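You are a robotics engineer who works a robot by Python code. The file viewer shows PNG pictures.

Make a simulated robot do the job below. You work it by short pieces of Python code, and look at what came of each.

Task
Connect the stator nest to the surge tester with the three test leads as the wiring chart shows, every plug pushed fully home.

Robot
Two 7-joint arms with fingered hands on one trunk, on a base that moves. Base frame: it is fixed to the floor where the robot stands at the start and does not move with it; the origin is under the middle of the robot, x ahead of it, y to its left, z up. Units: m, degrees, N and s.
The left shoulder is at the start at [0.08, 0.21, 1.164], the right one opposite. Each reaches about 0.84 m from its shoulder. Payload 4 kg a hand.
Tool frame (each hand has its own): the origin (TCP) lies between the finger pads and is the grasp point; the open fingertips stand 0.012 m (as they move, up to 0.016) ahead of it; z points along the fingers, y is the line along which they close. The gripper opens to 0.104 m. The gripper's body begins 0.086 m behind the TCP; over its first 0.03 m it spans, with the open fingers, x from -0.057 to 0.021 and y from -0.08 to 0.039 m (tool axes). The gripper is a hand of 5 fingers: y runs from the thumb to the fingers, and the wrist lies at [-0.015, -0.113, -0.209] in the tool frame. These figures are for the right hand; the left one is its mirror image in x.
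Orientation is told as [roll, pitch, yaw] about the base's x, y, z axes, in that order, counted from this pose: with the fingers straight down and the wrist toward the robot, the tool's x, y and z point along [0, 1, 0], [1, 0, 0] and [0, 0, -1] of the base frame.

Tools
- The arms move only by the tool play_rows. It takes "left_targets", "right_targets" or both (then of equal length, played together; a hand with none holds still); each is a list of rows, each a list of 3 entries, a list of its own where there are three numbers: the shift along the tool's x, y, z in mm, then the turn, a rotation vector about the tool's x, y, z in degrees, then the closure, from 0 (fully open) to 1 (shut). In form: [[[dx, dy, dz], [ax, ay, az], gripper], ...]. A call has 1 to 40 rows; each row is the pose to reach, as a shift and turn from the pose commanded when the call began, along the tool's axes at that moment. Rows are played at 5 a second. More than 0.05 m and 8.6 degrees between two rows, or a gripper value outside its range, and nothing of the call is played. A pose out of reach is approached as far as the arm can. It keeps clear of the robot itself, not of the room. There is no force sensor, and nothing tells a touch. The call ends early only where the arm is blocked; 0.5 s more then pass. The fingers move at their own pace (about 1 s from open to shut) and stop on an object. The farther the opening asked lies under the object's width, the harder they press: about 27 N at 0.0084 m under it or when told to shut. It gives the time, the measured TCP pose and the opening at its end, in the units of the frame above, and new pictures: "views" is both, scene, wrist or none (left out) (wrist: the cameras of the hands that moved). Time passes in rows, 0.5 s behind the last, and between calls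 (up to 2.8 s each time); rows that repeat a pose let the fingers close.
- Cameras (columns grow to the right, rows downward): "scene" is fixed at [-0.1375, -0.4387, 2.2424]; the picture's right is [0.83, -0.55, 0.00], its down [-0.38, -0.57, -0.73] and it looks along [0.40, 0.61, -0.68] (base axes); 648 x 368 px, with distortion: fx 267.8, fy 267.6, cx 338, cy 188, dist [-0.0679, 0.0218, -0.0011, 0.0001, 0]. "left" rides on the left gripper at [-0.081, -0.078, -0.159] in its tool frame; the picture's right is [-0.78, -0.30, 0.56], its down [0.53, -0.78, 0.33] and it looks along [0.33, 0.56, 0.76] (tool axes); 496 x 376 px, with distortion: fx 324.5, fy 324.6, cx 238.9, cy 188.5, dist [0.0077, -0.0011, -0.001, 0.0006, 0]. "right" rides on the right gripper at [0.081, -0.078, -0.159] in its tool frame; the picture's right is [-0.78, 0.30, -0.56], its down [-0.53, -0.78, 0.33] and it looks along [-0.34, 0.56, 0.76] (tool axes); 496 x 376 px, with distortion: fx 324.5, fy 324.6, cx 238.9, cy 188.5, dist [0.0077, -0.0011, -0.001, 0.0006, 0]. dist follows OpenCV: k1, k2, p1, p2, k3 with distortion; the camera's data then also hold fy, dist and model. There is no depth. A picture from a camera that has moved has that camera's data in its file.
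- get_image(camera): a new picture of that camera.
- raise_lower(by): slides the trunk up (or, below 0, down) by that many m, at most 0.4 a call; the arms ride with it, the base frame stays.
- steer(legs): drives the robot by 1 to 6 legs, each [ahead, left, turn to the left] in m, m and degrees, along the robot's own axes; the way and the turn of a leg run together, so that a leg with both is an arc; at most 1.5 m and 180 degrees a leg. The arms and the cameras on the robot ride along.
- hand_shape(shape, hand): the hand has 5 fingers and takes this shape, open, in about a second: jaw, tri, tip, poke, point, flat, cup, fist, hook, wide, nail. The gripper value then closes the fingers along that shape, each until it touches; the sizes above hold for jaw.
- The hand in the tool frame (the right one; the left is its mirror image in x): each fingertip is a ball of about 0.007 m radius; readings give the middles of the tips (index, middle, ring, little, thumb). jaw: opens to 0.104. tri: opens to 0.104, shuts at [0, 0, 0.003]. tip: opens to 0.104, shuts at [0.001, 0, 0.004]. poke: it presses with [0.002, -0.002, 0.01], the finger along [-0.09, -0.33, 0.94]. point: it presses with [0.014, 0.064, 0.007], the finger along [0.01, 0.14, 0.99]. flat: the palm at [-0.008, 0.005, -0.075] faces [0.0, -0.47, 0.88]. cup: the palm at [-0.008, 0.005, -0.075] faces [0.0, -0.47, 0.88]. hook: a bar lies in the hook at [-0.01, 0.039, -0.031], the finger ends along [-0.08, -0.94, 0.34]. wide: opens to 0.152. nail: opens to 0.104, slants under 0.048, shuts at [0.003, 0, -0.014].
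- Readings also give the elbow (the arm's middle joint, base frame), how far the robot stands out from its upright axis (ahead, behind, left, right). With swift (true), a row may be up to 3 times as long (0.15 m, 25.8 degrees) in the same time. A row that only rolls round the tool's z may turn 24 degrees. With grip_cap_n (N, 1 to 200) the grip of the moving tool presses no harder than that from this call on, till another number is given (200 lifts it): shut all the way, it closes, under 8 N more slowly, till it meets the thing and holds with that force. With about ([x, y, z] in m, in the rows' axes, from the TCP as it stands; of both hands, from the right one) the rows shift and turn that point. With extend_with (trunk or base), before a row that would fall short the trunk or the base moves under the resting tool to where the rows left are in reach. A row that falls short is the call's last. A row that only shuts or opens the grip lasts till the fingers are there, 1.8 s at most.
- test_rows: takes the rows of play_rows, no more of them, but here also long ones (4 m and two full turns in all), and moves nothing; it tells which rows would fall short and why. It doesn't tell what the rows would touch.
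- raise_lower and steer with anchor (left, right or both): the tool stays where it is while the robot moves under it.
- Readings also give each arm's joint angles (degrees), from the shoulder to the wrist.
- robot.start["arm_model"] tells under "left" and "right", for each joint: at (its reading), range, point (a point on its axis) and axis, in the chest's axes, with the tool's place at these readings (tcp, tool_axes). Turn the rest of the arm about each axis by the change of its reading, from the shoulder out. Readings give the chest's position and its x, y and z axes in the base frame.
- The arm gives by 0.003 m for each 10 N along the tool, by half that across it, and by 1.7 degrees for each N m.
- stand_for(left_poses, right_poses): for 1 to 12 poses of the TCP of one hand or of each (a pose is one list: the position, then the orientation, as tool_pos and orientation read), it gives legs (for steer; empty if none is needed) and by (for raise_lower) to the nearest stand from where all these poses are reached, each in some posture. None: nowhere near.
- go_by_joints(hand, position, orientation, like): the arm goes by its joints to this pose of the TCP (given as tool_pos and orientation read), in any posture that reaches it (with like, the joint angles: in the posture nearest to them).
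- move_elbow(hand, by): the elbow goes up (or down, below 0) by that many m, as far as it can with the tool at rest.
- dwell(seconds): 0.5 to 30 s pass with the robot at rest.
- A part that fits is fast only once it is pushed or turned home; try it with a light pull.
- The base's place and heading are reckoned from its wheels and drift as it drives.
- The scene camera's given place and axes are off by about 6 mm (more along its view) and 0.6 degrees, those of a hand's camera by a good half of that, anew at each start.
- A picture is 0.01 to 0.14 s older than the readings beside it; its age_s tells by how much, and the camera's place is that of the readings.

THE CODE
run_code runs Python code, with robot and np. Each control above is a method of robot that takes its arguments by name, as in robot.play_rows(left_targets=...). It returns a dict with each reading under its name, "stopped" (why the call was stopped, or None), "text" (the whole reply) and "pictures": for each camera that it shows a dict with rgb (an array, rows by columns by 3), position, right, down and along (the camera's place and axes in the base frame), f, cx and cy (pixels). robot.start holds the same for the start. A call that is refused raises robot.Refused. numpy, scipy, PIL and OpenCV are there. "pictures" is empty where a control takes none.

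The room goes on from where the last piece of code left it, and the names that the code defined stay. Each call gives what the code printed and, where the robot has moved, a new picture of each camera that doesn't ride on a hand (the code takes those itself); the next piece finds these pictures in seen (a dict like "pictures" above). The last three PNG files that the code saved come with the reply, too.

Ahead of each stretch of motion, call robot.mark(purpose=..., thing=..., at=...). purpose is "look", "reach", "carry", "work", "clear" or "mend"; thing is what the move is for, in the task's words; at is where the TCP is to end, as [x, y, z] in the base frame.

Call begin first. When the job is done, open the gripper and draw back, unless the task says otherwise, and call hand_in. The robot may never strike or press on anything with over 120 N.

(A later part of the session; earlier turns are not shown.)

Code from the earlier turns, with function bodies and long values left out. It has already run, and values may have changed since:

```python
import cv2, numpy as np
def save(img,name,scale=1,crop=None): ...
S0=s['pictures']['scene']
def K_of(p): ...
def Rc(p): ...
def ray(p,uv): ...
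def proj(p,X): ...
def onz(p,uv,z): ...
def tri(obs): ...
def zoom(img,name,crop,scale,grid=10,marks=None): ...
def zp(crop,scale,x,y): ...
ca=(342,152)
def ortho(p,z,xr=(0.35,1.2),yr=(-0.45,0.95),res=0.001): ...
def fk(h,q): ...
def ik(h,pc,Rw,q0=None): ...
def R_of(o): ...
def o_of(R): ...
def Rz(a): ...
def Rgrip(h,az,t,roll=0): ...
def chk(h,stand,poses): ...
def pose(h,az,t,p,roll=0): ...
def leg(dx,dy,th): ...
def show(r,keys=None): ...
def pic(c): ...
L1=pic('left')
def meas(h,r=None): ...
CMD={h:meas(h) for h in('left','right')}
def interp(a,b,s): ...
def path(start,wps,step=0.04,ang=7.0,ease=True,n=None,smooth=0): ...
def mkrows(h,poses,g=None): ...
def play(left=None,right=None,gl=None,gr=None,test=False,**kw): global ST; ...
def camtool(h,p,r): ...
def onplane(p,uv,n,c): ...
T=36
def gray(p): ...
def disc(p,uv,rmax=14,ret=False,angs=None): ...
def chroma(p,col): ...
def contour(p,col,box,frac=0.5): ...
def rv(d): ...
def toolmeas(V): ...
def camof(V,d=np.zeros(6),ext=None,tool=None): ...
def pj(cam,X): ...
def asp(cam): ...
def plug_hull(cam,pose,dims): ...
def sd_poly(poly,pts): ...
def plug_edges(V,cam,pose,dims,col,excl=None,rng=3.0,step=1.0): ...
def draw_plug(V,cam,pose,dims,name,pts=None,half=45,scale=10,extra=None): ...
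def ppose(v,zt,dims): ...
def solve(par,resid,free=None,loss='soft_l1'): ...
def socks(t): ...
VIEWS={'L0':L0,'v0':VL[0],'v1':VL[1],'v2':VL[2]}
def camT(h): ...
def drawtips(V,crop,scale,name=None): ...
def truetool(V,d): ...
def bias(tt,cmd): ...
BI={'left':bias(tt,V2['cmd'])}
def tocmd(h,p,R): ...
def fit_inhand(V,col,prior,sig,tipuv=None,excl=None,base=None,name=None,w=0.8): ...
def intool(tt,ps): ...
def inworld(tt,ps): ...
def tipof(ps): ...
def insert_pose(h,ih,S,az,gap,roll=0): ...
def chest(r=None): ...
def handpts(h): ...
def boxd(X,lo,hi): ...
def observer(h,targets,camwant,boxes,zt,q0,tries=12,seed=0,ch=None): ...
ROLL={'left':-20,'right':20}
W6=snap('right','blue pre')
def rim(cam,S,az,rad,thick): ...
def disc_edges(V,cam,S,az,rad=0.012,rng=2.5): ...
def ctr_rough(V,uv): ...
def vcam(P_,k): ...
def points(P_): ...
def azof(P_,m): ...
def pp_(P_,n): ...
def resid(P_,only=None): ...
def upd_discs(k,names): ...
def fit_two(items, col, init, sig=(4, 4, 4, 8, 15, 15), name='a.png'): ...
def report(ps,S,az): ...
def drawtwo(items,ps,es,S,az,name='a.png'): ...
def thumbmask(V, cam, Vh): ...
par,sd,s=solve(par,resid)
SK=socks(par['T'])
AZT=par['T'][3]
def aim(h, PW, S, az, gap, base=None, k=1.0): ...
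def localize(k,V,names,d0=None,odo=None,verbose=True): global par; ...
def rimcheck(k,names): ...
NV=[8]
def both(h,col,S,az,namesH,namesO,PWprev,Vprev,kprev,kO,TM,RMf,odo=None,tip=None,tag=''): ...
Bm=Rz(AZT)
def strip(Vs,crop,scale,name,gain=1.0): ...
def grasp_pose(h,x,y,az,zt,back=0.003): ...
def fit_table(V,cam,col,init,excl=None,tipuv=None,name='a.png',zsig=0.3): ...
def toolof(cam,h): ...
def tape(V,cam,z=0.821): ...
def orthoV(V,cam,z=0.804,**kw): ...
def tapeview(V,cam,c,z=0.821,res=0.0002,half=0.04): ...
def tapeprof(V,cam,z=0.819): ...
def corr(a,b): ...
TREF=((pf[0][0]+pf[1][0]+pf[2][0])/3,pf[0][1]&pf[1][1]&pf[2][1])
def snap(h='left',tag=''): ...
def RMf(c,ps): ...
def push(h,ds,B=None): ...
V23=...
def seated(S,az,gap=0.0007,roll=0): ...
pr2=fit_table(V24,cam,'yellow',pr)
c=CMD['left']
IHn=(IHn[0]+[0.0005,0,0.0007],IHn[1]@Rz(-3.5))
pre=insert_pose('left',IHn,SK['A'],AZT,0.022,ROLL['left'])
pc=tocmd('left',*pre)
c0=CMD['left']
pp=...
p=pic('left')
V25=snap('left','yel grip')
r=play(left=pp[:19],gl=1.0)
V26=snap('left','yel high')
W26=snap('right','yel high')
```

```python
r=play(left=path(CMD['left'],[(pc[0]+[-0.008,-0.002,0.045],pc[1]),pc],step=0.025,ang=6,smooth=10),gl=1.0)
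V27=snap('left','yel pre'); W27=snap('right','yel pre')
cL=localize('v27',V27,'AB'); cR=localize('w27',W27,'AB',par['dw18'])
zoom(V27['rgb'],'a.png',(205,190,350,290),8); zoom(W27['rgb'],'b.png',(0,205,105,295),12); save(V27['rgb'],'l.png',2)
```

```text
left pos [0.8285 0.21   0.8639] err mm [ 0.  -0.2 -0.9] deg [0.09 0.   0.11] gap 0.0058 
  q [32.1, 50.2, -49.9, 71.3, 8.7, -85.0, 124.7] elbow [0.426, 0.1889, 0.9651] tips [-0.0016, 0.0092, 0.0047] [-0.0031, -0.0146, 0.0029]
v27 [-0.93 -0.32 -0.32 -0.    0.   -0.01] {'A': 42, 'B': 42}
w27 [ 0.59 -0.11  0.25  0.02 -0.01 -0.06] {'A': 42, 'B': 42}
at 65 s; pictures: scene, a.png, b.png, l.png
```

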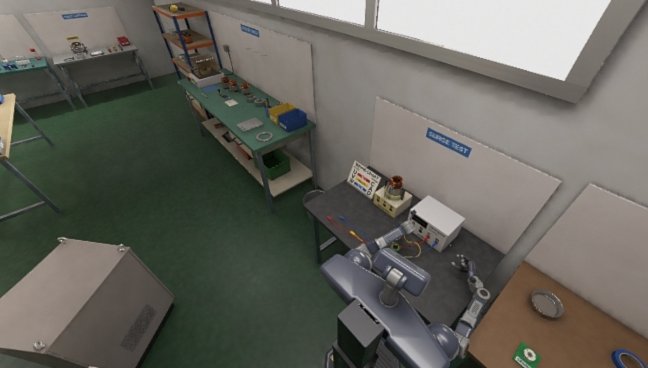

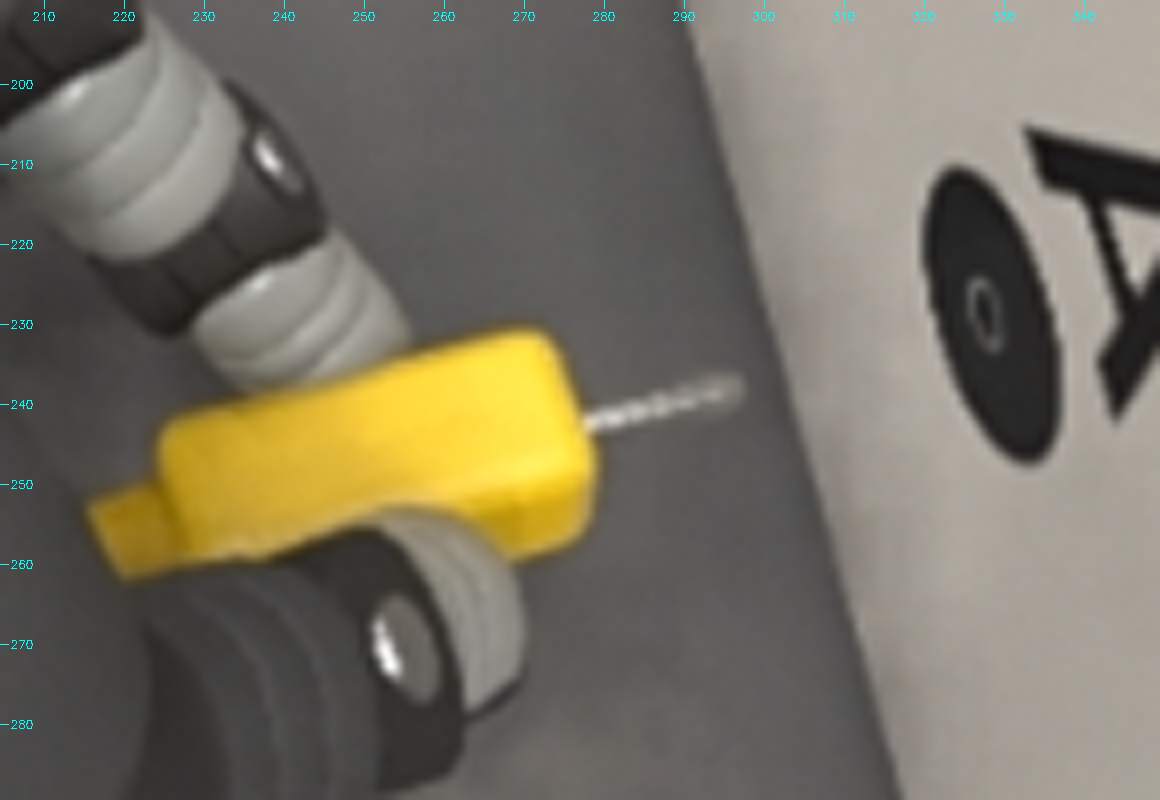

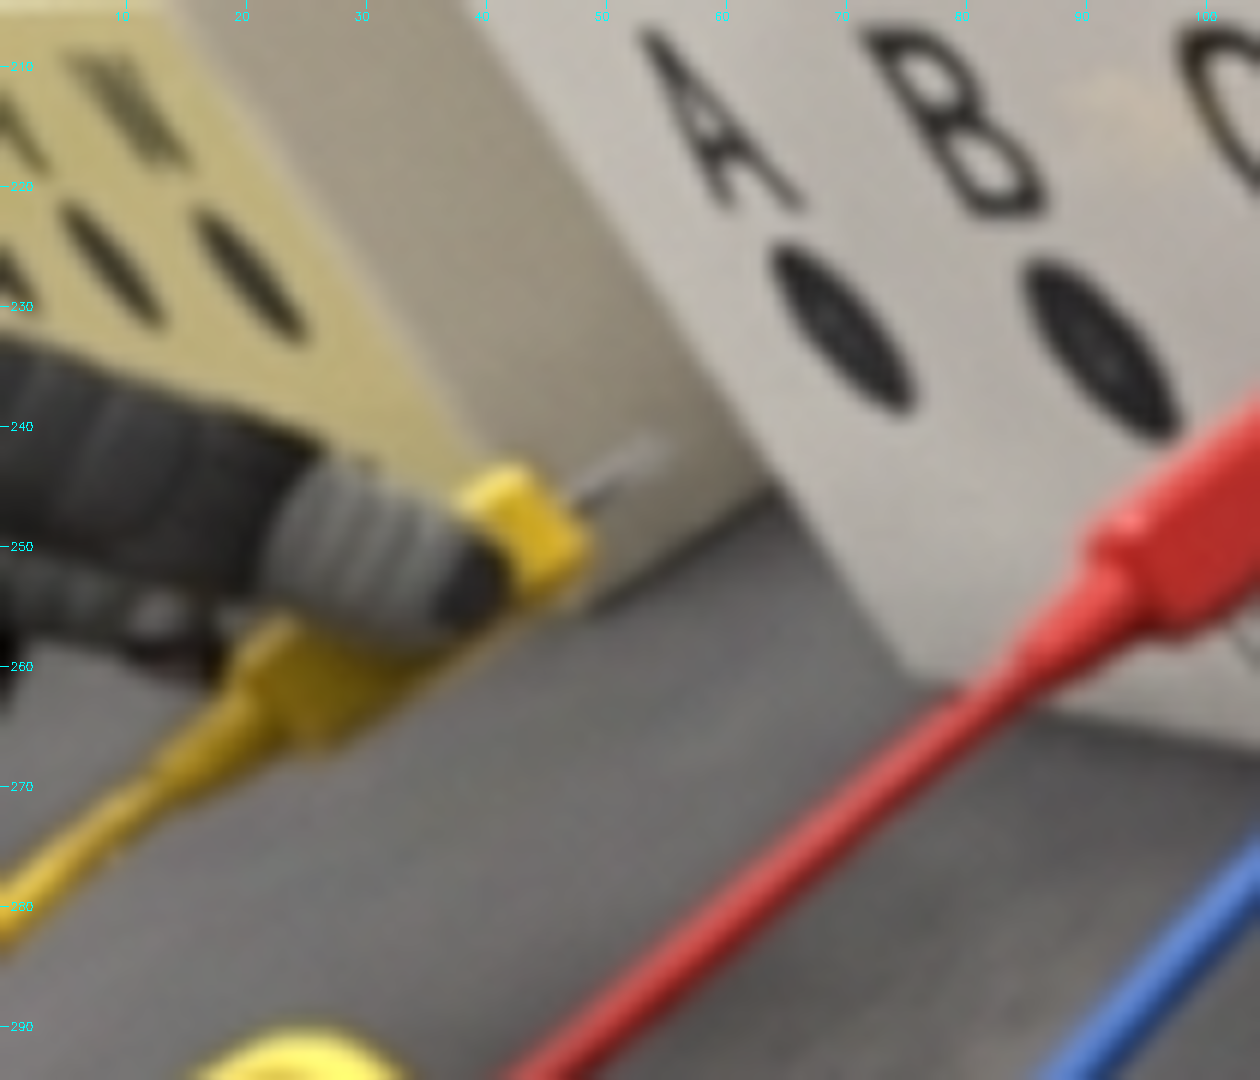

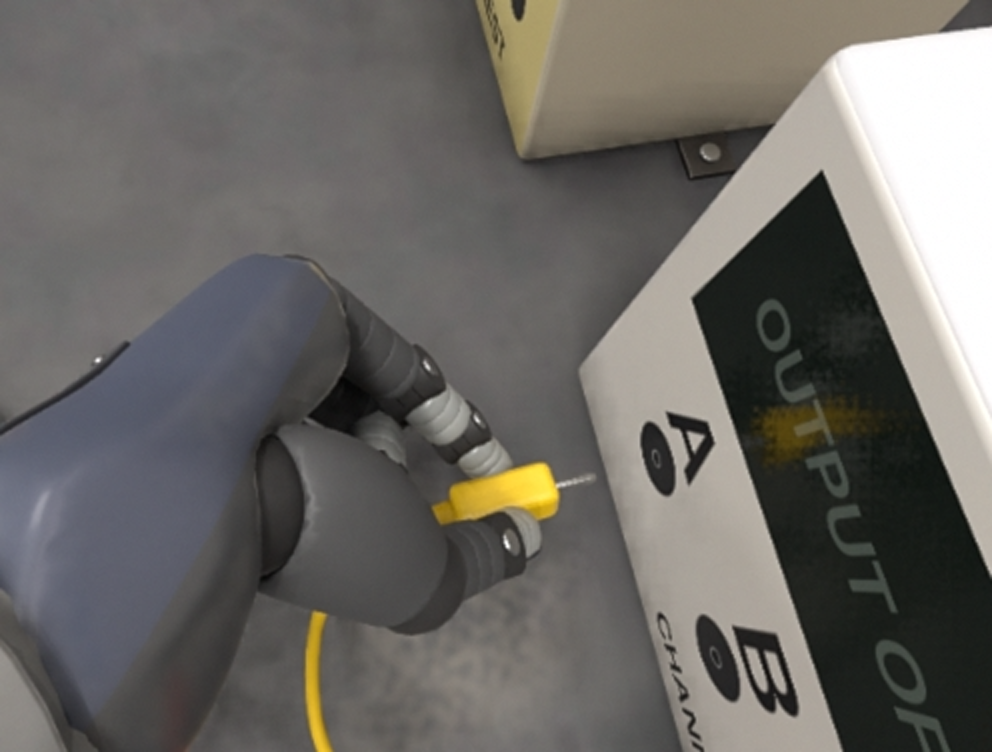

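```python
TM27=[[(200,235),(219,258.5),(237,257.5),(247,252.5),(256,250.5),(265,253),(270,259),(273,300),(200,300)]]
RM27=[[(0,225),(30,238),(37.5,246.5),(42.5,250),(43.5,255),(37,260),(29,259.5),(24,256.5),(0,256)]]
tt=toolof(cL,'left'); items=[(V27,cL,TM27,np.array(zp((205,190),8,745,385))),(W27,cR,RM27,np.r_[zp((0,205),12,672,440),0.7])]
PW27,es=fit_two(items,'yellow',inworld(tt,IHn)); report(PW27,SK['A'],AZT); drawtwo(items,PW27,es,SK['A'],AZT); print(intool(tt,PW27)[0])
```

```text
d [ 1.01 -1.82 -0.1  -3.95 -1.13  2.16] +- [0.11 0.12 0.17 1.77 0.77 0.55] n [88, 40] cost 10.3
tip rel. hole (ahead,left,up) mm [-21.4   -1.16   0.8 ] body gap 35.54 yaw 2.6 pitch up 0.3
[-0.0018 -0.0024  0.0059]
at 65 s; pictures: a.png
```

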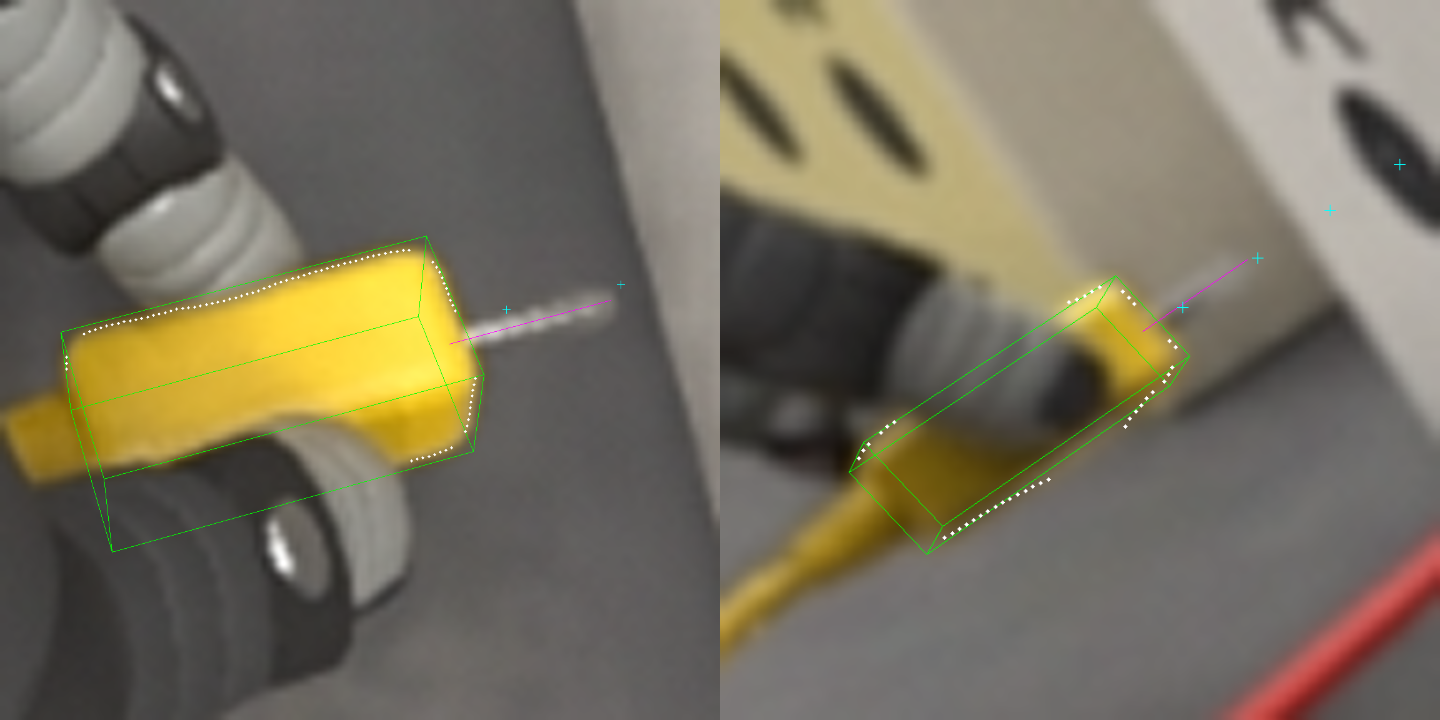

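```python
robot.mark(purpose='work',thing='push yellow plug into tester socket A',at=[0.864,0.215,0.864])
tgt=aim('left',PW27,SK['A']+[0,0,0.0002],AZT,0.002,k=0.8)
r=play(left=path(CMD['left'],[tgt],step=0.008,ang=2),gl=1.0)
ref27=pj(cR,PW27[0])[0]
def RMf(c,ps): return [(np.array(RM27[0])+pj(c,ps[0])[0]-ref27).tolist()]
NV[0]=28
PW28,V28,W28,k28=both('left','yellow',SK['A'],AZT,'AB','AB',PW27,V27,'v27','w27',TM27,RMf)
```

```text
left pos [0.8467 0.2164 0.8635] err mm [-0.8  1.3 -0.8] deg [-0.14  0.1  -0.17] gap 0.0058 
  q [30.9, 53.6, -50.1, 65.5, 11.9, -81.4, 122.3] elbow [0.4365, 0.1896, 0.9762] tips [-0.0016, 0.0092, 0.0047] [-0.0031, -0.0146, 0.0029]
v28 [ 0.38 -0.91 -0.6   0.02 -0.01 -0.04] {'A': 41, 'B': 42}
w28 [ 0.52 -0.11  0.19  0.03 -0.01 -0.07] {'A': 42, 'B': 42}
d [ 0.01  0.1  -0.3  -1.13 -0.79 -0.05] +- [0.11 0.15 0.21 2.08 1.06 0.75] n [88, 36] cost 11.9
tip rel. hole (ahead,left,up) mm [-1.46  0.32  0.37] body gap 15.61 yaw 0.6 pitch up 0.7
in hand [-1.608  -2.3215  6.1542] tip [-26.011   -2.9944  22.8269]
at 66 s; pictures: scene, a.png
```

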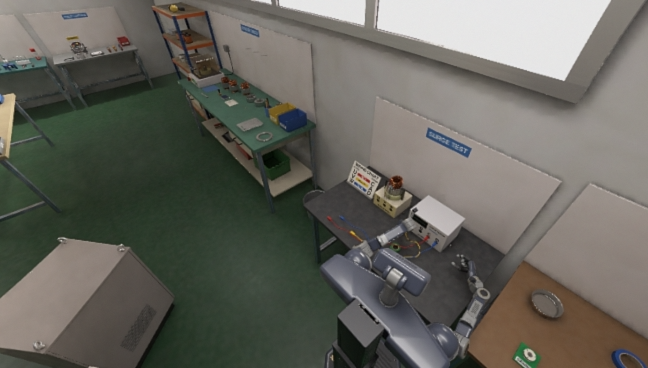

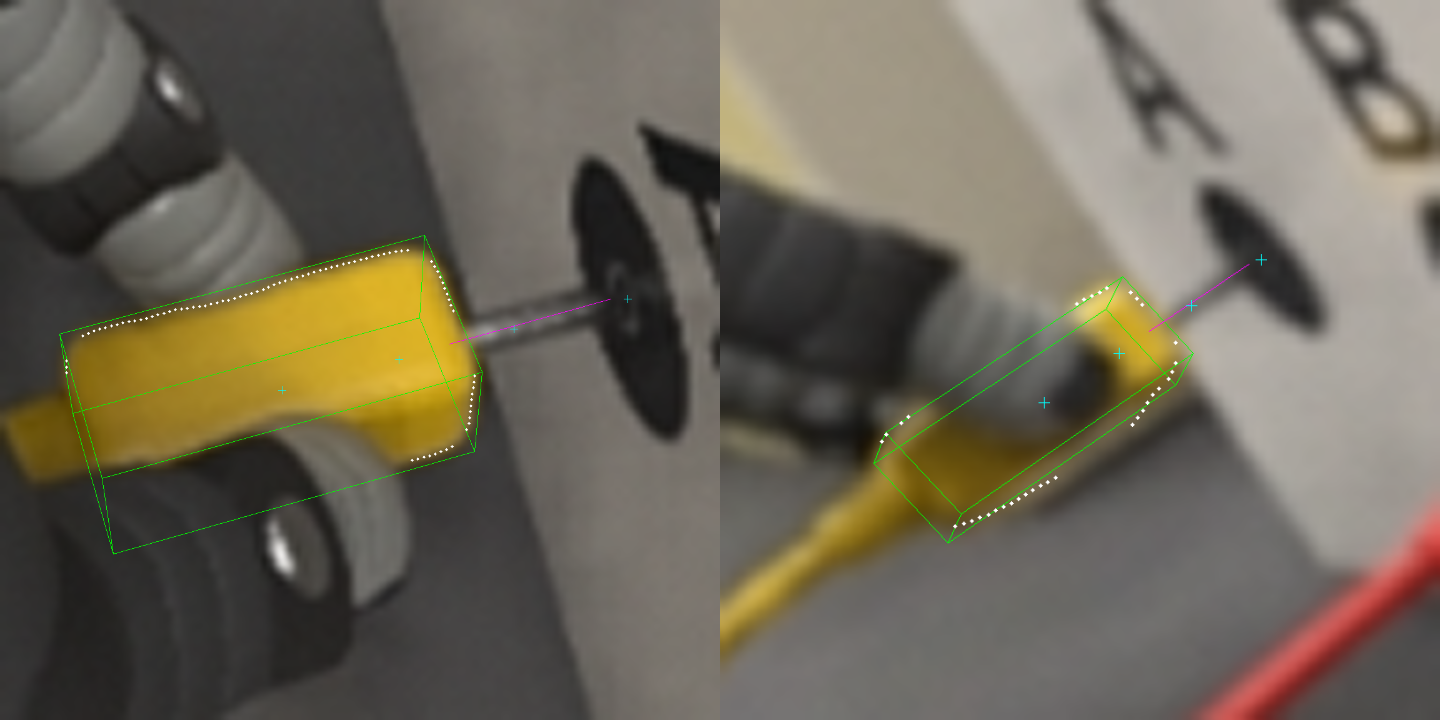

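```python
r=push('left',[(1.5,-0.3,0),(3.7,-0.3,0),(6,-0.3,0),(8,-0.3,0)])
PW29,V29,W29,k29=both('left','yellow',SK['A'],AZT,'AB','AB',PW28,V28,k28,'w27',TM27,RMf)
```

```text
left pos [0.8543 0.2165 0.863 ] err mm [-1.2  0.6 -1.3] deg [-0.14  0.1  -0.17] gap 0.0059 
  q [29.6, 54.7, -49.6, 63.0, 12.1, -80.4, 122.2] elbow [0.4424, 0.1893, 0.9823] tips [-0.0013, 0.0091, 0.004] [-0.0009, -0.0136, 0.0025]
v29 [ 0.   -0.71 -0.23  0.01 -0.01 -0.02] {'A': 40, 'B': 42}
w29 [ 0.55 -0.09  0.3   0.03 -0.01 -0.05] {'A': 41, 'B': 42}
d [-1.49 -0.29 -0.15 -1.69 -0.55  1.01] +- [0.11 0.16 0.21 2.51 1.11 0.8 ] n [87, 34] cost 12.6
tip rel. hole (ahead,left,up) mm [4.14 0.19 0.42] body gap 10.01 yaw 1.7 pitch up 0.7
in hand [-0.2998 -2.5893  5.4143] tip [-24.8358  -2.7136  21.9038]
at 67 s; pictures: scene, a.png
```

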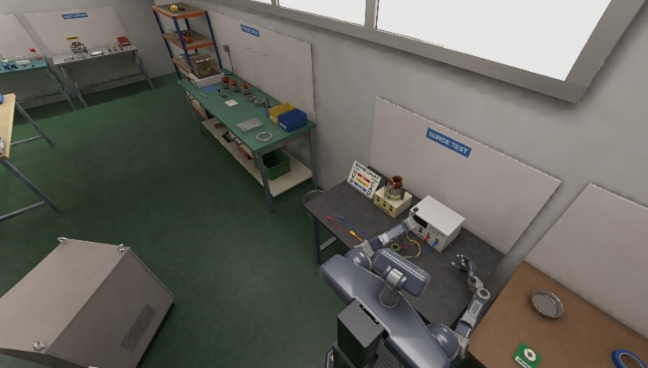

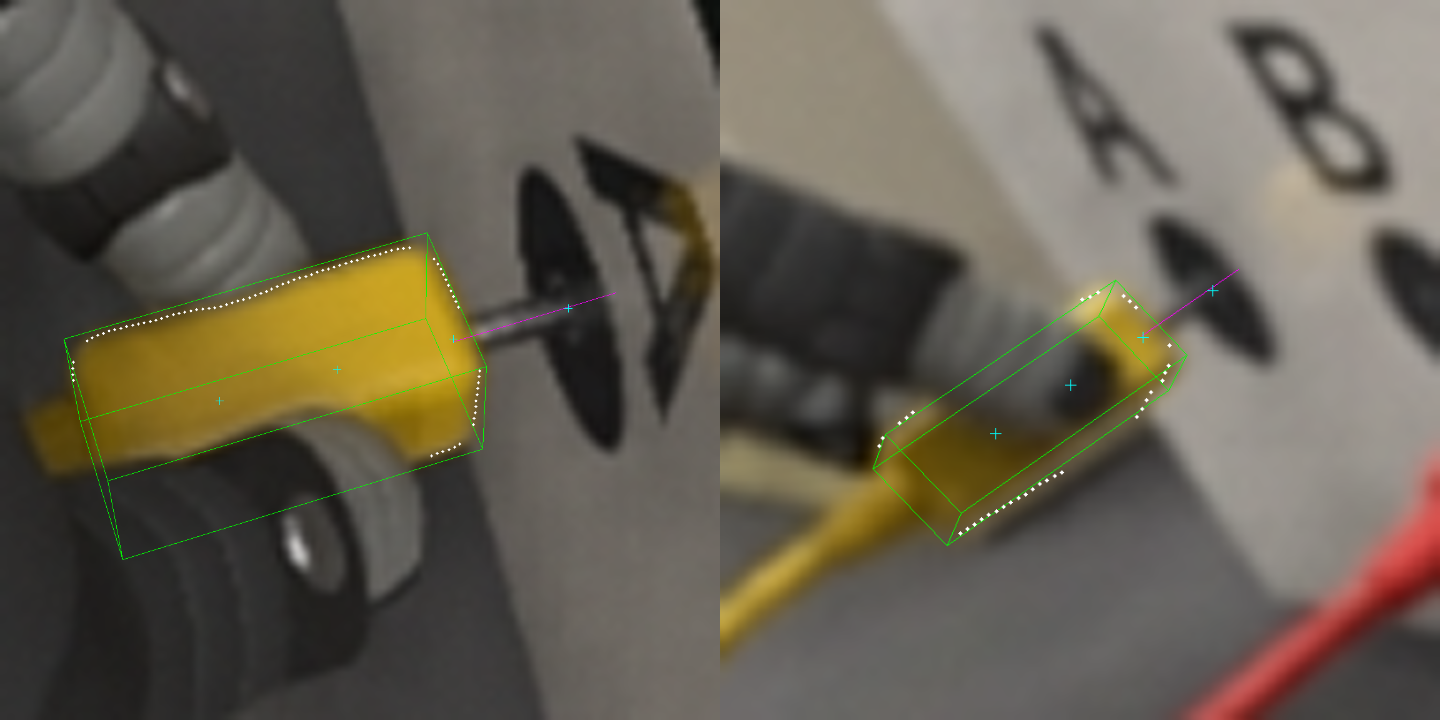

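```python
r=push('left',[(2.5,0.4,0.1),(5,0.5,0.1),(7.5,0.5,0.1),(10,0.5,0.1),(12.5,0.5,0.1),(14.7,0.5,0.1),(16.5,0.5,0.1),(18,0.5,0.1)])
PW30,V30,W30,k30=both('left','yellow',SK['A'],AZT,'AB','AB',PW29,V29,k29,'w27',TM27,RMf)
strip([V30],(205,200,315,280),10,'b.png',1.4)
```

```text
left pos [0.8661 0.2182 0.8641] err mm [-7.2 -0.5 -0.3] deg [-0.2   0.47 -0.  ] gap 0.0046 
  q [27.2, 56.9, -48.5, 57.9, 12.8, -78.7, 121.7] elbow [0.4561, 0.1849, 0.9904] tips [-0.0013, 0.0091, 0.004] [0.0005, -0.0129, 0.0032]
v30 [-1.02 -0.81 -0.58  0.    0.    0.01] {'A': 17, 'B': 38}
w30 [ 0.38 -0.23 -0.65 -0.03 -0.01 -0.08] {'A': 15, 'B': 42}
d [-2.05  0.48 -0.33 -0.42  0.81 -4.12] +- [0.11 0.16 0.19 2.66 1.04 0.79] n [81, 32] cost 12.9
tip rel. hole (ahead,left,up) mm [13.29 -0.6   1.01] body gap 0.85 yaw -2.2 pitch up 1.5
in hand [ 1.6176 -2.1464  4.5941] tip [-22.7597  -4.4274  21.1614]
at 70 s; pictures: scene, a.png, b.png
```

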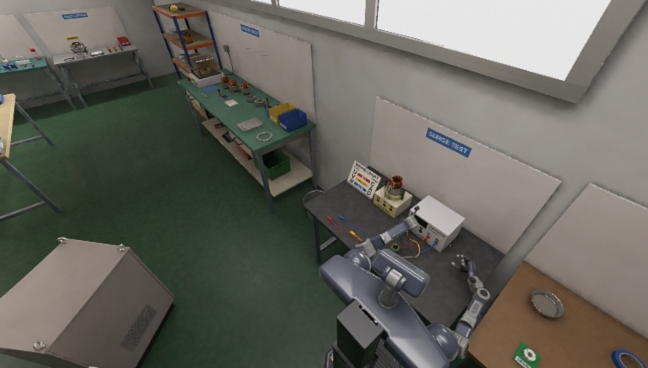

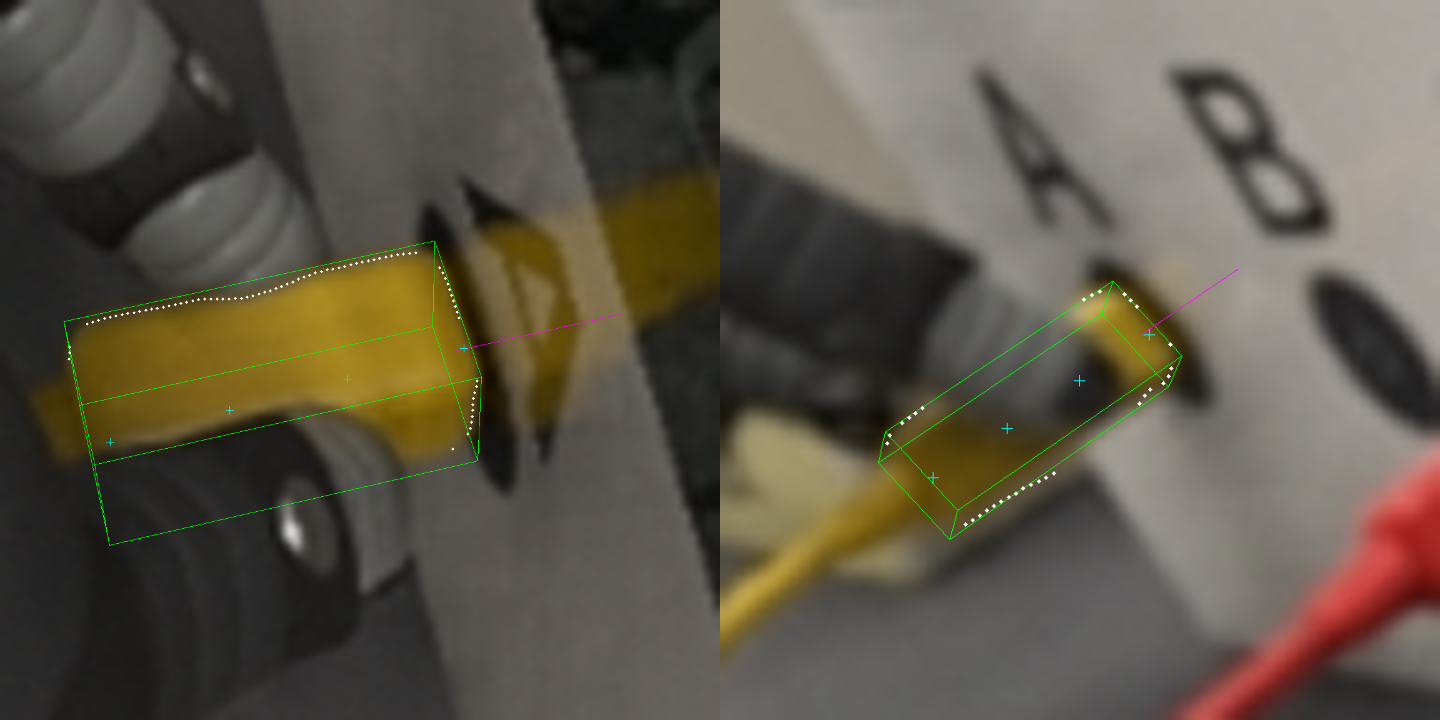

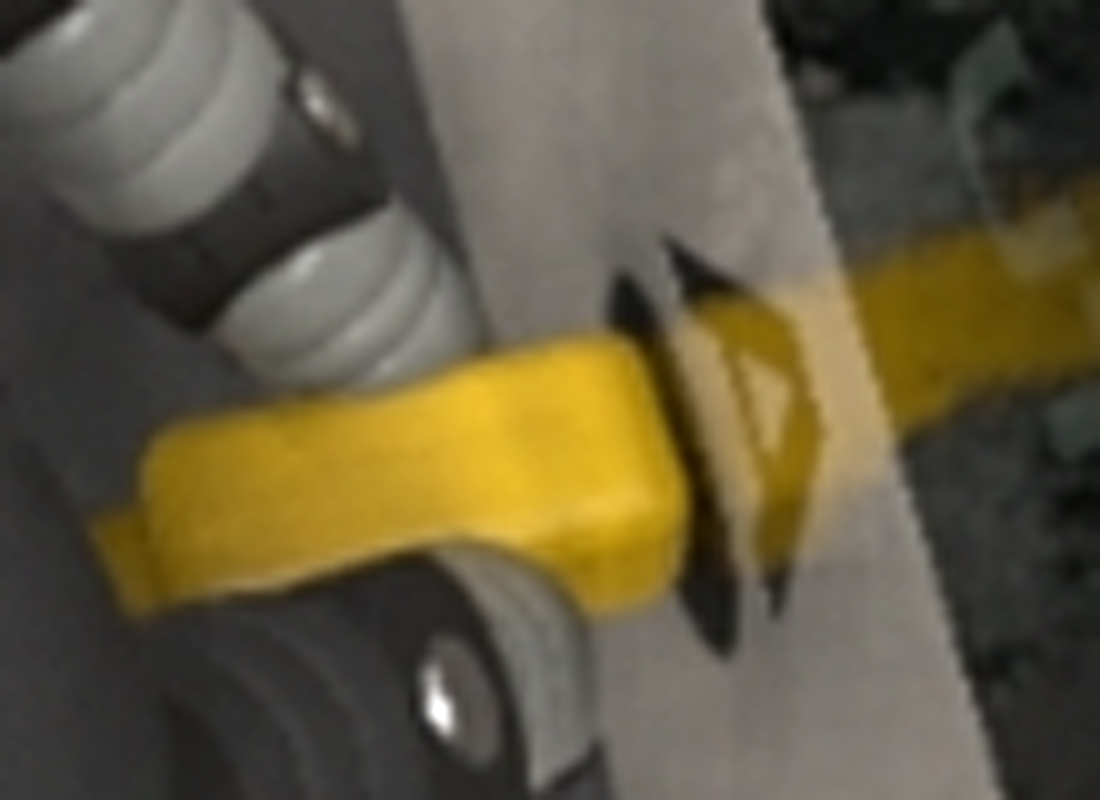

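```python
r=push('left',[(1.2,-0.5,0),(2.2,-0.8,0),(2.2,-0.8,0),(-2,-0.7,0),(-6,-0.6,0),(-9,-0.6,0)])
PW31,V31,W31,k31=both('left','yellow',SK['A'],AZT,'AB','AB',PW30,V30,k30,'w27',TM27,RMf)
print(bias(toolof(vcam(par,k31),'left'),CMD['left'])[0],bias(toolof(vcam(par,k28),'left'),V28['cmd'])[0])
```

```text
left pos [0.8662 0.2184 0.8641] err mm [ 1.8  1.5 -0.3] deg [-0.01 -0.07 -0.1 ] gap 0.0041 
  q [27.9, 56.0, -48.5, 59.9, 12.1, -79.2, 122.0] elbow [0.4504, 0.1884, 0.9839] tips [-0.0013, 0.0091, 0.004] [0.0005, -0.0129, 0.0032]
v31 [-0.52 -1.11 -0.06  0.   -0.01 -0.01] {'A': 24, 'B': 42}
w31 [-0.19 -0.01  0.05  0.05 -0.    0.  ] {'A': 13, 'B': 42}
d [-0.22  0.08 -0.3  -0.64 -0.77  1.21] +- [0.11 0.16 0.18 2.82 0.98 0.79] n [81, 31] cost 14.9
tip rel. hole (ahead,left,up) mm [13.21 -0.59  1.09] body gap 0.94 yaw -0.8 pitch up 2.2
in hand [ 1.968  -2.0939  4.7328] tip [-22.6195  -3.706   21.0667]
[ 0.001   0.0002 -0.001 ] [-0.0003 -0.0004 -0.0017]
at 71 s; pictures: scene, a.png
```

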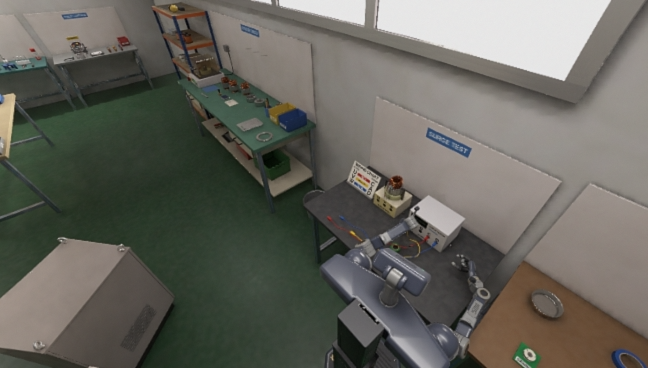

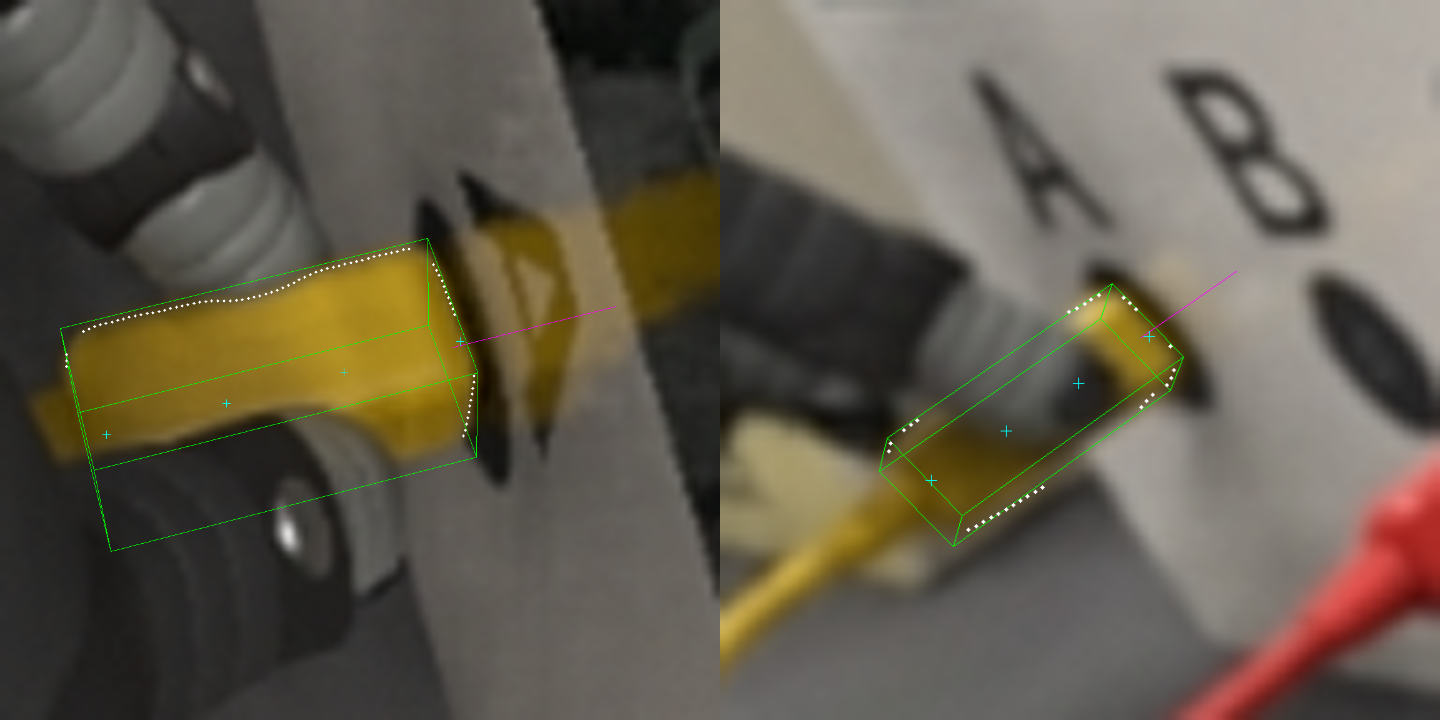

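```python
VIEWS['v26']=V26; V26['obs']={'A':np.array([313.5,212]),'B':np.array([343.5,272]),'W':np.array([234.6,55.7]),'V':np.array([213.5,14.5])}; par['dv26']=np.zeros(6)
W6['obs'].update(W=np.array(zp((0,205),12,250,278)),V=np.array(zp((0,205),12,112,265)))
L1['h']='left'; VIEWS['L1']=L1; par['dL1']=np.zeros(6)
par['N']=np.array([858.,408,859.5,7.5,60])
KEEP=['L0','L1','v0','v1','v2','v3','v5','v6','w6','v26','v18','v27']
def ba(keys,extra=()):
    global par
    fr=['ext','extR','odo','T','N','zt','tbl','tbr','disp','disc','blueR','redR','yelR','b6']+['d'+k for k in keys]+list(extra)
    par,sd,s=solve(par,lambda P_:resid(P_,keys),free=fr); return sd,s
par,sd,s=solve(par,lambda P_:resid(P_,['L0','L1','v26','w6']),free=['N','dv26','dL1'])
upd_discs('v26','ABVW'); upd_discs('L0','VW'); upd_discs('L1','ABCD')
par,sd,s=solve(par,lambda P_:resid(P_,['L0','L1','v26','w6']),free=['N','dv26','dL1']); print(par['N'],sd['N'])
X=points(par); print({k:Bm.T@X[k] for k in 'UVW'})
bl=onz(S0,zp(ca,14,68,410),0.802); br=onz(S0,zp(ca,14,402,668),0.802); print('chart foot',Bm.T@bl,Bm.T@br)
v=Bm@[0,1,0]; print('chart top',Bm.T@onplane(S0,zp(ca,14,184,118),v,bl@v),Bm.T@onplane(S0,zp(ca,14,552,355),v,br@v))
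Sn=pic('scene')
for n,uv in dict(red=(328.3,217.7),blue=(340.3,216.3),yel=(352,232.2)).items(): print(n,onz(Sn,uv,0.808),Bm.T@onz(Sn,uv,0.808))
print('ref yel0',onz(S0,zp((290,140),5,299,457),0.808), onz(asp(vcam(par,'L0')),(273.5,242.5),0.808))
print('bin',Bm.T@onz(Sn,(315,199),0.35)); print(Bm.T@chest()[0])
```

```text
[858.8001 404.3549 858.9169   7.4861  59.8973] [0.3048 0.3284 0.3661 0.1577 0.2135]
{'U': array([0.9042, 0.4088, 0.8589]), 'V': array([0.9042, 0.3489, 0.8589]), 'W': array([0.9042, 0.289 , 0.8589])}
chart foot [0.9202 0.7631 0.802 ] [0.9153 0.4905 0.802 ]
chart top [1.0028 0.7631 0.972 ] [1.007  0.4905 0.9727]
red [0.4812 0.6206 0.808 ] [0.5579 0.5526 0.808 ]
blue [0.5586 0.585  0.808 ] [0.63   0.5072 0.808 ]
yel [0.5459 0.4258 0.808 ] [0.5967 0.3511 0.808 ]
ref yel0 [0.5371 0.4446 0.808 ] [0.5384 0.4437 0.808 ]
bin [0.8524 1.1358 0.35  ]
[ 0.1914 -0.2124  1.1641]
at 71 s; pictures: none, as the robot has not moved
```

```python
cp,cR_=chest(); ch2=(cp+Bm@[0.0,0.77,0],cR_)
stand=np.array([0.191,0.557,1.164])
chk('right',stand,[('red',(0.558,0.553,.812),Rgrip('right',100,T)),('U',(0.885,0.409,.864),Rgrip('right',0,T,20)),('yel',(0.597,0.351,.812),Rgrip('right',90,T)),('V',(0.885,0.349,.864),Rgrip('right',0,T,20)),('blue',(0.63,0.507,.812),Rgrip('right',90,T)),('W',(0.885,0.289,.864),Rgrip('right',0,T,20))])
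print(Rgrip('right',0,T,20)@[-0.015,-0.113,-0.209])
tg=np.array([X['U'],X['W'],X['U']-Bm@[0.06,0,0]])
boxes=[((0.915,0.48,0.8),(1.02,0.77,0.87),0.04),((0.95,0.48,0.8),(1.02,0.77,0.98),0.04),((0.90,0.24,0.8),(1.1,0.455,0.91),0.045),((0.55,0.1,0.82),(0.91,0.49,1.12),0.05),((0.46,0.3,0.8),(0.68,0.59,1.08),0.05)]
qm=np.array([16.2,42.3,-30.5,46.1,109.3,-46.4,-35.2])
OB=observer('left',tg,np.array([0.735,0.69,0.99]),boxes,0.81,qm,tries=8,seed=1,ch=ch2)
```

```text
red [  66.   49. -121.  116.   22.  -39.   76.] 0.0 elbow [0.35 0.13 0.98]
   U [  3.  52. -35.  58.  -4. -86. 132.] 0.0 elbow [0.5  0.32 0.97]
   yel [ -7.  -2.  37. 109.  47. -85. -12.] 0.0 elbow [0.24 0.36 0.87]
   V [-28.  53.  45.  61. -50. -70.  98.] 0.0 elbow [0.47 0.47 0.97]
   blue [-27.  -3.  20. 109.  27. -64.  17.] 0.0 elbow [0.24 0.34 0.87]
   W [-22.  53.  46.  62. -47. -68.  90.] 0.0 elbow [0.48 0.45 0.97]
[-0.135   0.0514  0.1893]
1.3 [  4.  37.  -4.  55.  86. -57. -39.] tcp [0.83  0.567 0.912] cam [0.71  0.689 1.005] wr [0.73 0.78 0.94] el [0.43 0.78 0.91] o [-57. -30.  -7.] uv [[299.0, 228.0], [355.0, 212.0], [345.0, 253.0]]
1.3 [ 15.  41. -29.  50. 110. -52. -47.] tcp [0.832 0.568 0.911] cam [0.714 0.698 0.995] wr [0.74 0.79 0.93] el [0.44 0.83 0.92] o [-60. -33.  -7.] uv [[293.0, 237.0], [347.0, 223.0], [340.0, 262.0]]
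5.3 [ 38.  34. -62.  78.  78. -18.  20.] tcp [0.824 0.594 0.923] cam [0.693 0.688 1.032] wr [0.66 0.76 0.95] el [0.38 0.88 0.91] o [-71. -12.  22.] uv [[341.0, 272.0], [410.0, 289.0], [370.0, 320.0]]
6.7 [ 17.  43. -22.  44. 108. -64. -40.] tcp [0.828 0.613 0.921] cam [0.729 0.758 1.006] wr [0.75 0.84 0.93] el [0.45 0.83 0.93] o [-68. -27.  -6.] uv [[291.0, 237.0], [334.0, 229.0], [332.0, 264.0]]
13.4 [  9.  69. -49.  32.  84. -94. -65.] tcp [0.753 0.626 0.868] cam [0.719 0.701 1.044] wr [0.82 0.74 1.06] el [0.54 0.83 1.04] o [-18.   0. -79.] uv [[57.0, 111.0], [62.0, 45.0], [108.0, 88.0]]
49.0 [ 99. -30. -71.  97.  89. -64.  76.] tcp [0.716 0.682 1.028] cam [0.629 0.825 0.929] wr [0.53 0.77 0.91] el [0.27 0.61 0.91] o [178.  31. -24.] uv [[88.0, 66.0], [64.0, 101.0], [54.0, 90.0]]
at 71 s; pictures: none, as the robot has not moved
```

```python
obs_l=(Bm@[0.838,0.56,0.906],OB[1][3])
d=onz(Sn,(326.5,215.8),0.808)-onz(Sn,(331,221),0.805); print(np.degrees(np.arctan2(d[1],d[0])))
robot.mark(purpose='clear',thing='yellow test lead plug',at=[float(x) for x in Bm@[0.72,0.03,1.02]])
c=CMD['left']; c=(c[0]+Bm@[0.001,0,0],c[1]); up=(c[0]+Bm@[-0.02,-0.008,0.05],c[1])
endl=(Bm@[0.72,0.03,1.02],obs_l[1])
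ppl=path(c,[up,(Bm@[0.79,0.075,0.98],interp(up,endl,0.4)[1]),endl],step=0.03,ang=7.5,smooth=8)
endr=(Bm@[0.575,-0.30,0.975],Rgrip('right',102,T)); c0=CMD['right']
ppr=path(c0,[(Bm@[0.78,-0.27,0.96],interp(c0,endr,0.3)[1]),endr],smooth=15,n=len(ppl))
print(len(ppl)); r=play(left=ppl,right=ppr,gl=0.62,gr=0.62,test=True)
if 'every row' in r['text']:
    r=play(left=[c,c,c],gl=0.62)
    if r['left_finger_gap']>0.028:
        r=play(left=ppl,right=ppr,gl=0.62,gr=0.62)
        V32=snap('left','retreat'); W32=snap('right','retreat'); save(V32['rgb'],'l.png',2); save(W32['rgb'],'r.png',2)
```

```text
92.40059747643397
19
every row is in reach
left fingertips at the last pose, as now bent (base frame): [[0.717, 0.119, 1.023], [0.702, 0.18, 1.036], [0.708, 0.193, 1.026], [0.713, 0.203, 1.019], [0.699, 0.123, 1.01]]
right fingertips at the last pose, as now bent (base frame): [[0.634, -0.213, 0.973], [0.612, -0.256, 1.009], [0.613, -0.275, 1.007], [0.615, -0.288, 1.004], [0.582, -0.225, 0.974]]
left pos [0.865  0.2166 0.8627] err mm [-0.4 -0.5 -1.7] deg [-0.02  0.02 -0.13] gap 0.0385 
  q [27.8, 56.0, -48.5, 59.6, 12.1, -79.0, 121.9] elbow [0.4504, 0.1884, 0.9839] tips [-0.0006, 0.0266, 0.0056] [0.0001, -0.028, 0.0032]
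left pos [0.709  0.1253 1.0192] err mm [-1.   1.8 -0.8] deg [ 0.02 -0.08 -0.1 ] gap 0.0385 
  q [62.1, 44.3, -46.9, 74.1, 117.0, -74.5, -27.3] elbow [0.3193, 0.2263, 0.9385] tips [-0.0006, 0.0266, 0.0056] [0.0001, -0.028, 0.0032]
right pos [ 0.6088 -0.222   0.975 ] err mm [-0.4  0.5  0. ] deg [ 0.13  0.33 -0.1 ] gap 0.0349 
  q [58.3, 27.4, -58.4, 132.5, 48.7, -92.1, 42.2] elbow [0.3886, -0.4951, 0.8891] tips [0.0007, 0.026, 0.0042] [0.0004, -0.0266, 0.0031]
at 77 s; pictures: scene, l.png, r.png
```

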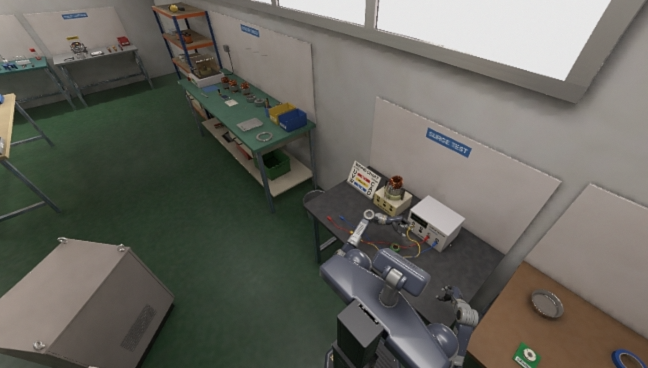

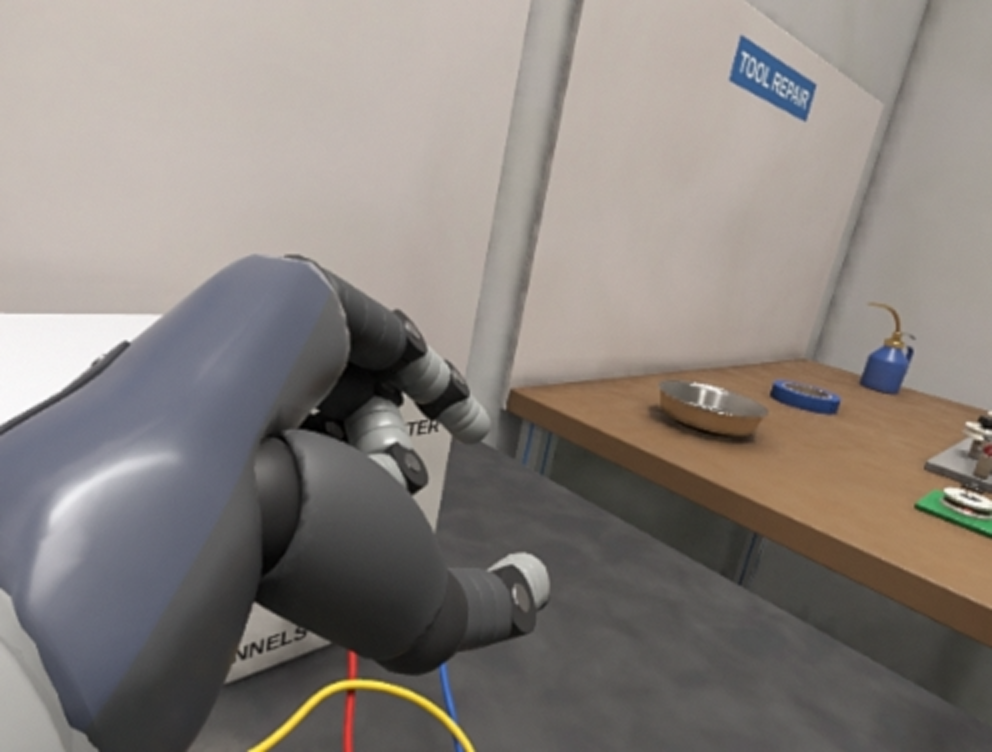

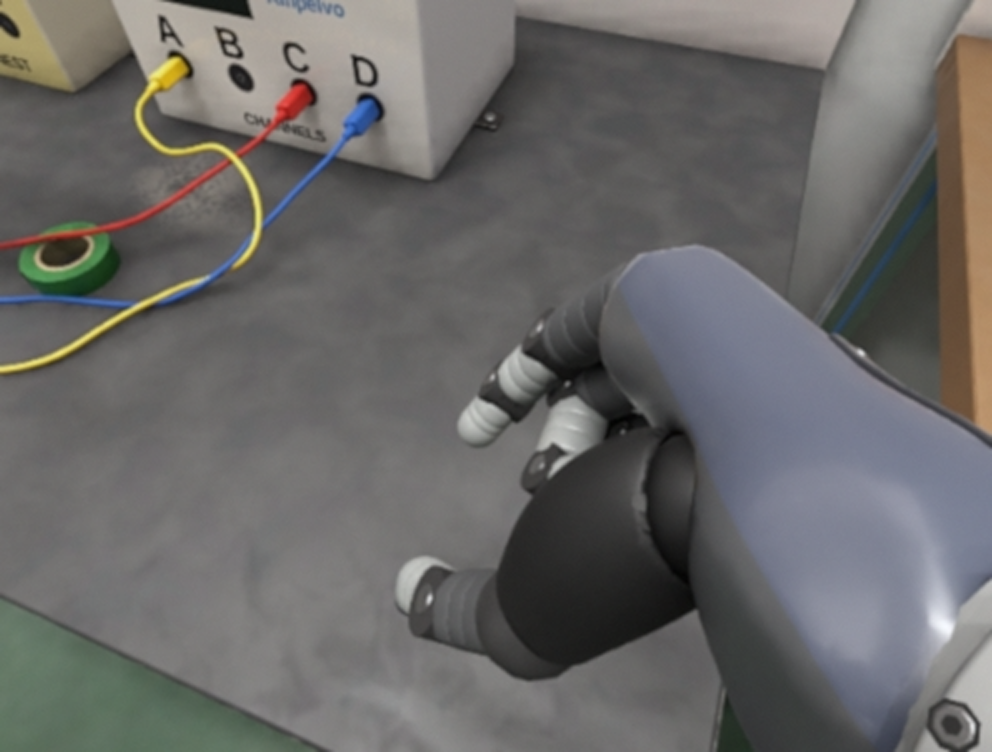

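```python
zoom(W32['rgb'],'a.png',(0,0,240,200),5,20)
print(pj(camof(W32),[points(par)[k] for k in ('B','W','tbr','tbl','dbr')]))
p=tapeprof(W32,camof(W32)); print('tape',p[2],corr(TREF,p))
save(np.hstack([drawtips(W32,(185,185,270,320),7),drawtips(V23,(205,185,290,320),7)]),'b.png'); print(W32['tips'][[0,4]],V23['tips'][[0,4]])
```

```text
[[120.5165  38.5063]
 [  4.078   12.0029]
 [216.6081  90.1234]
 [ 80.9847  56.2553]
 [126.8048   8.908 ]]
tape [0.6994 0.1756] (66, 0.3)
[[ 0.0007  0.026   0.0042]
 [ 0.0004 -0.0266  0.0031]] [[ 0.      0.0266  0.004 ]
 [-0.0001 -0.0269  0.0033]]
at 77 s; pictures: a.png, b.png
```

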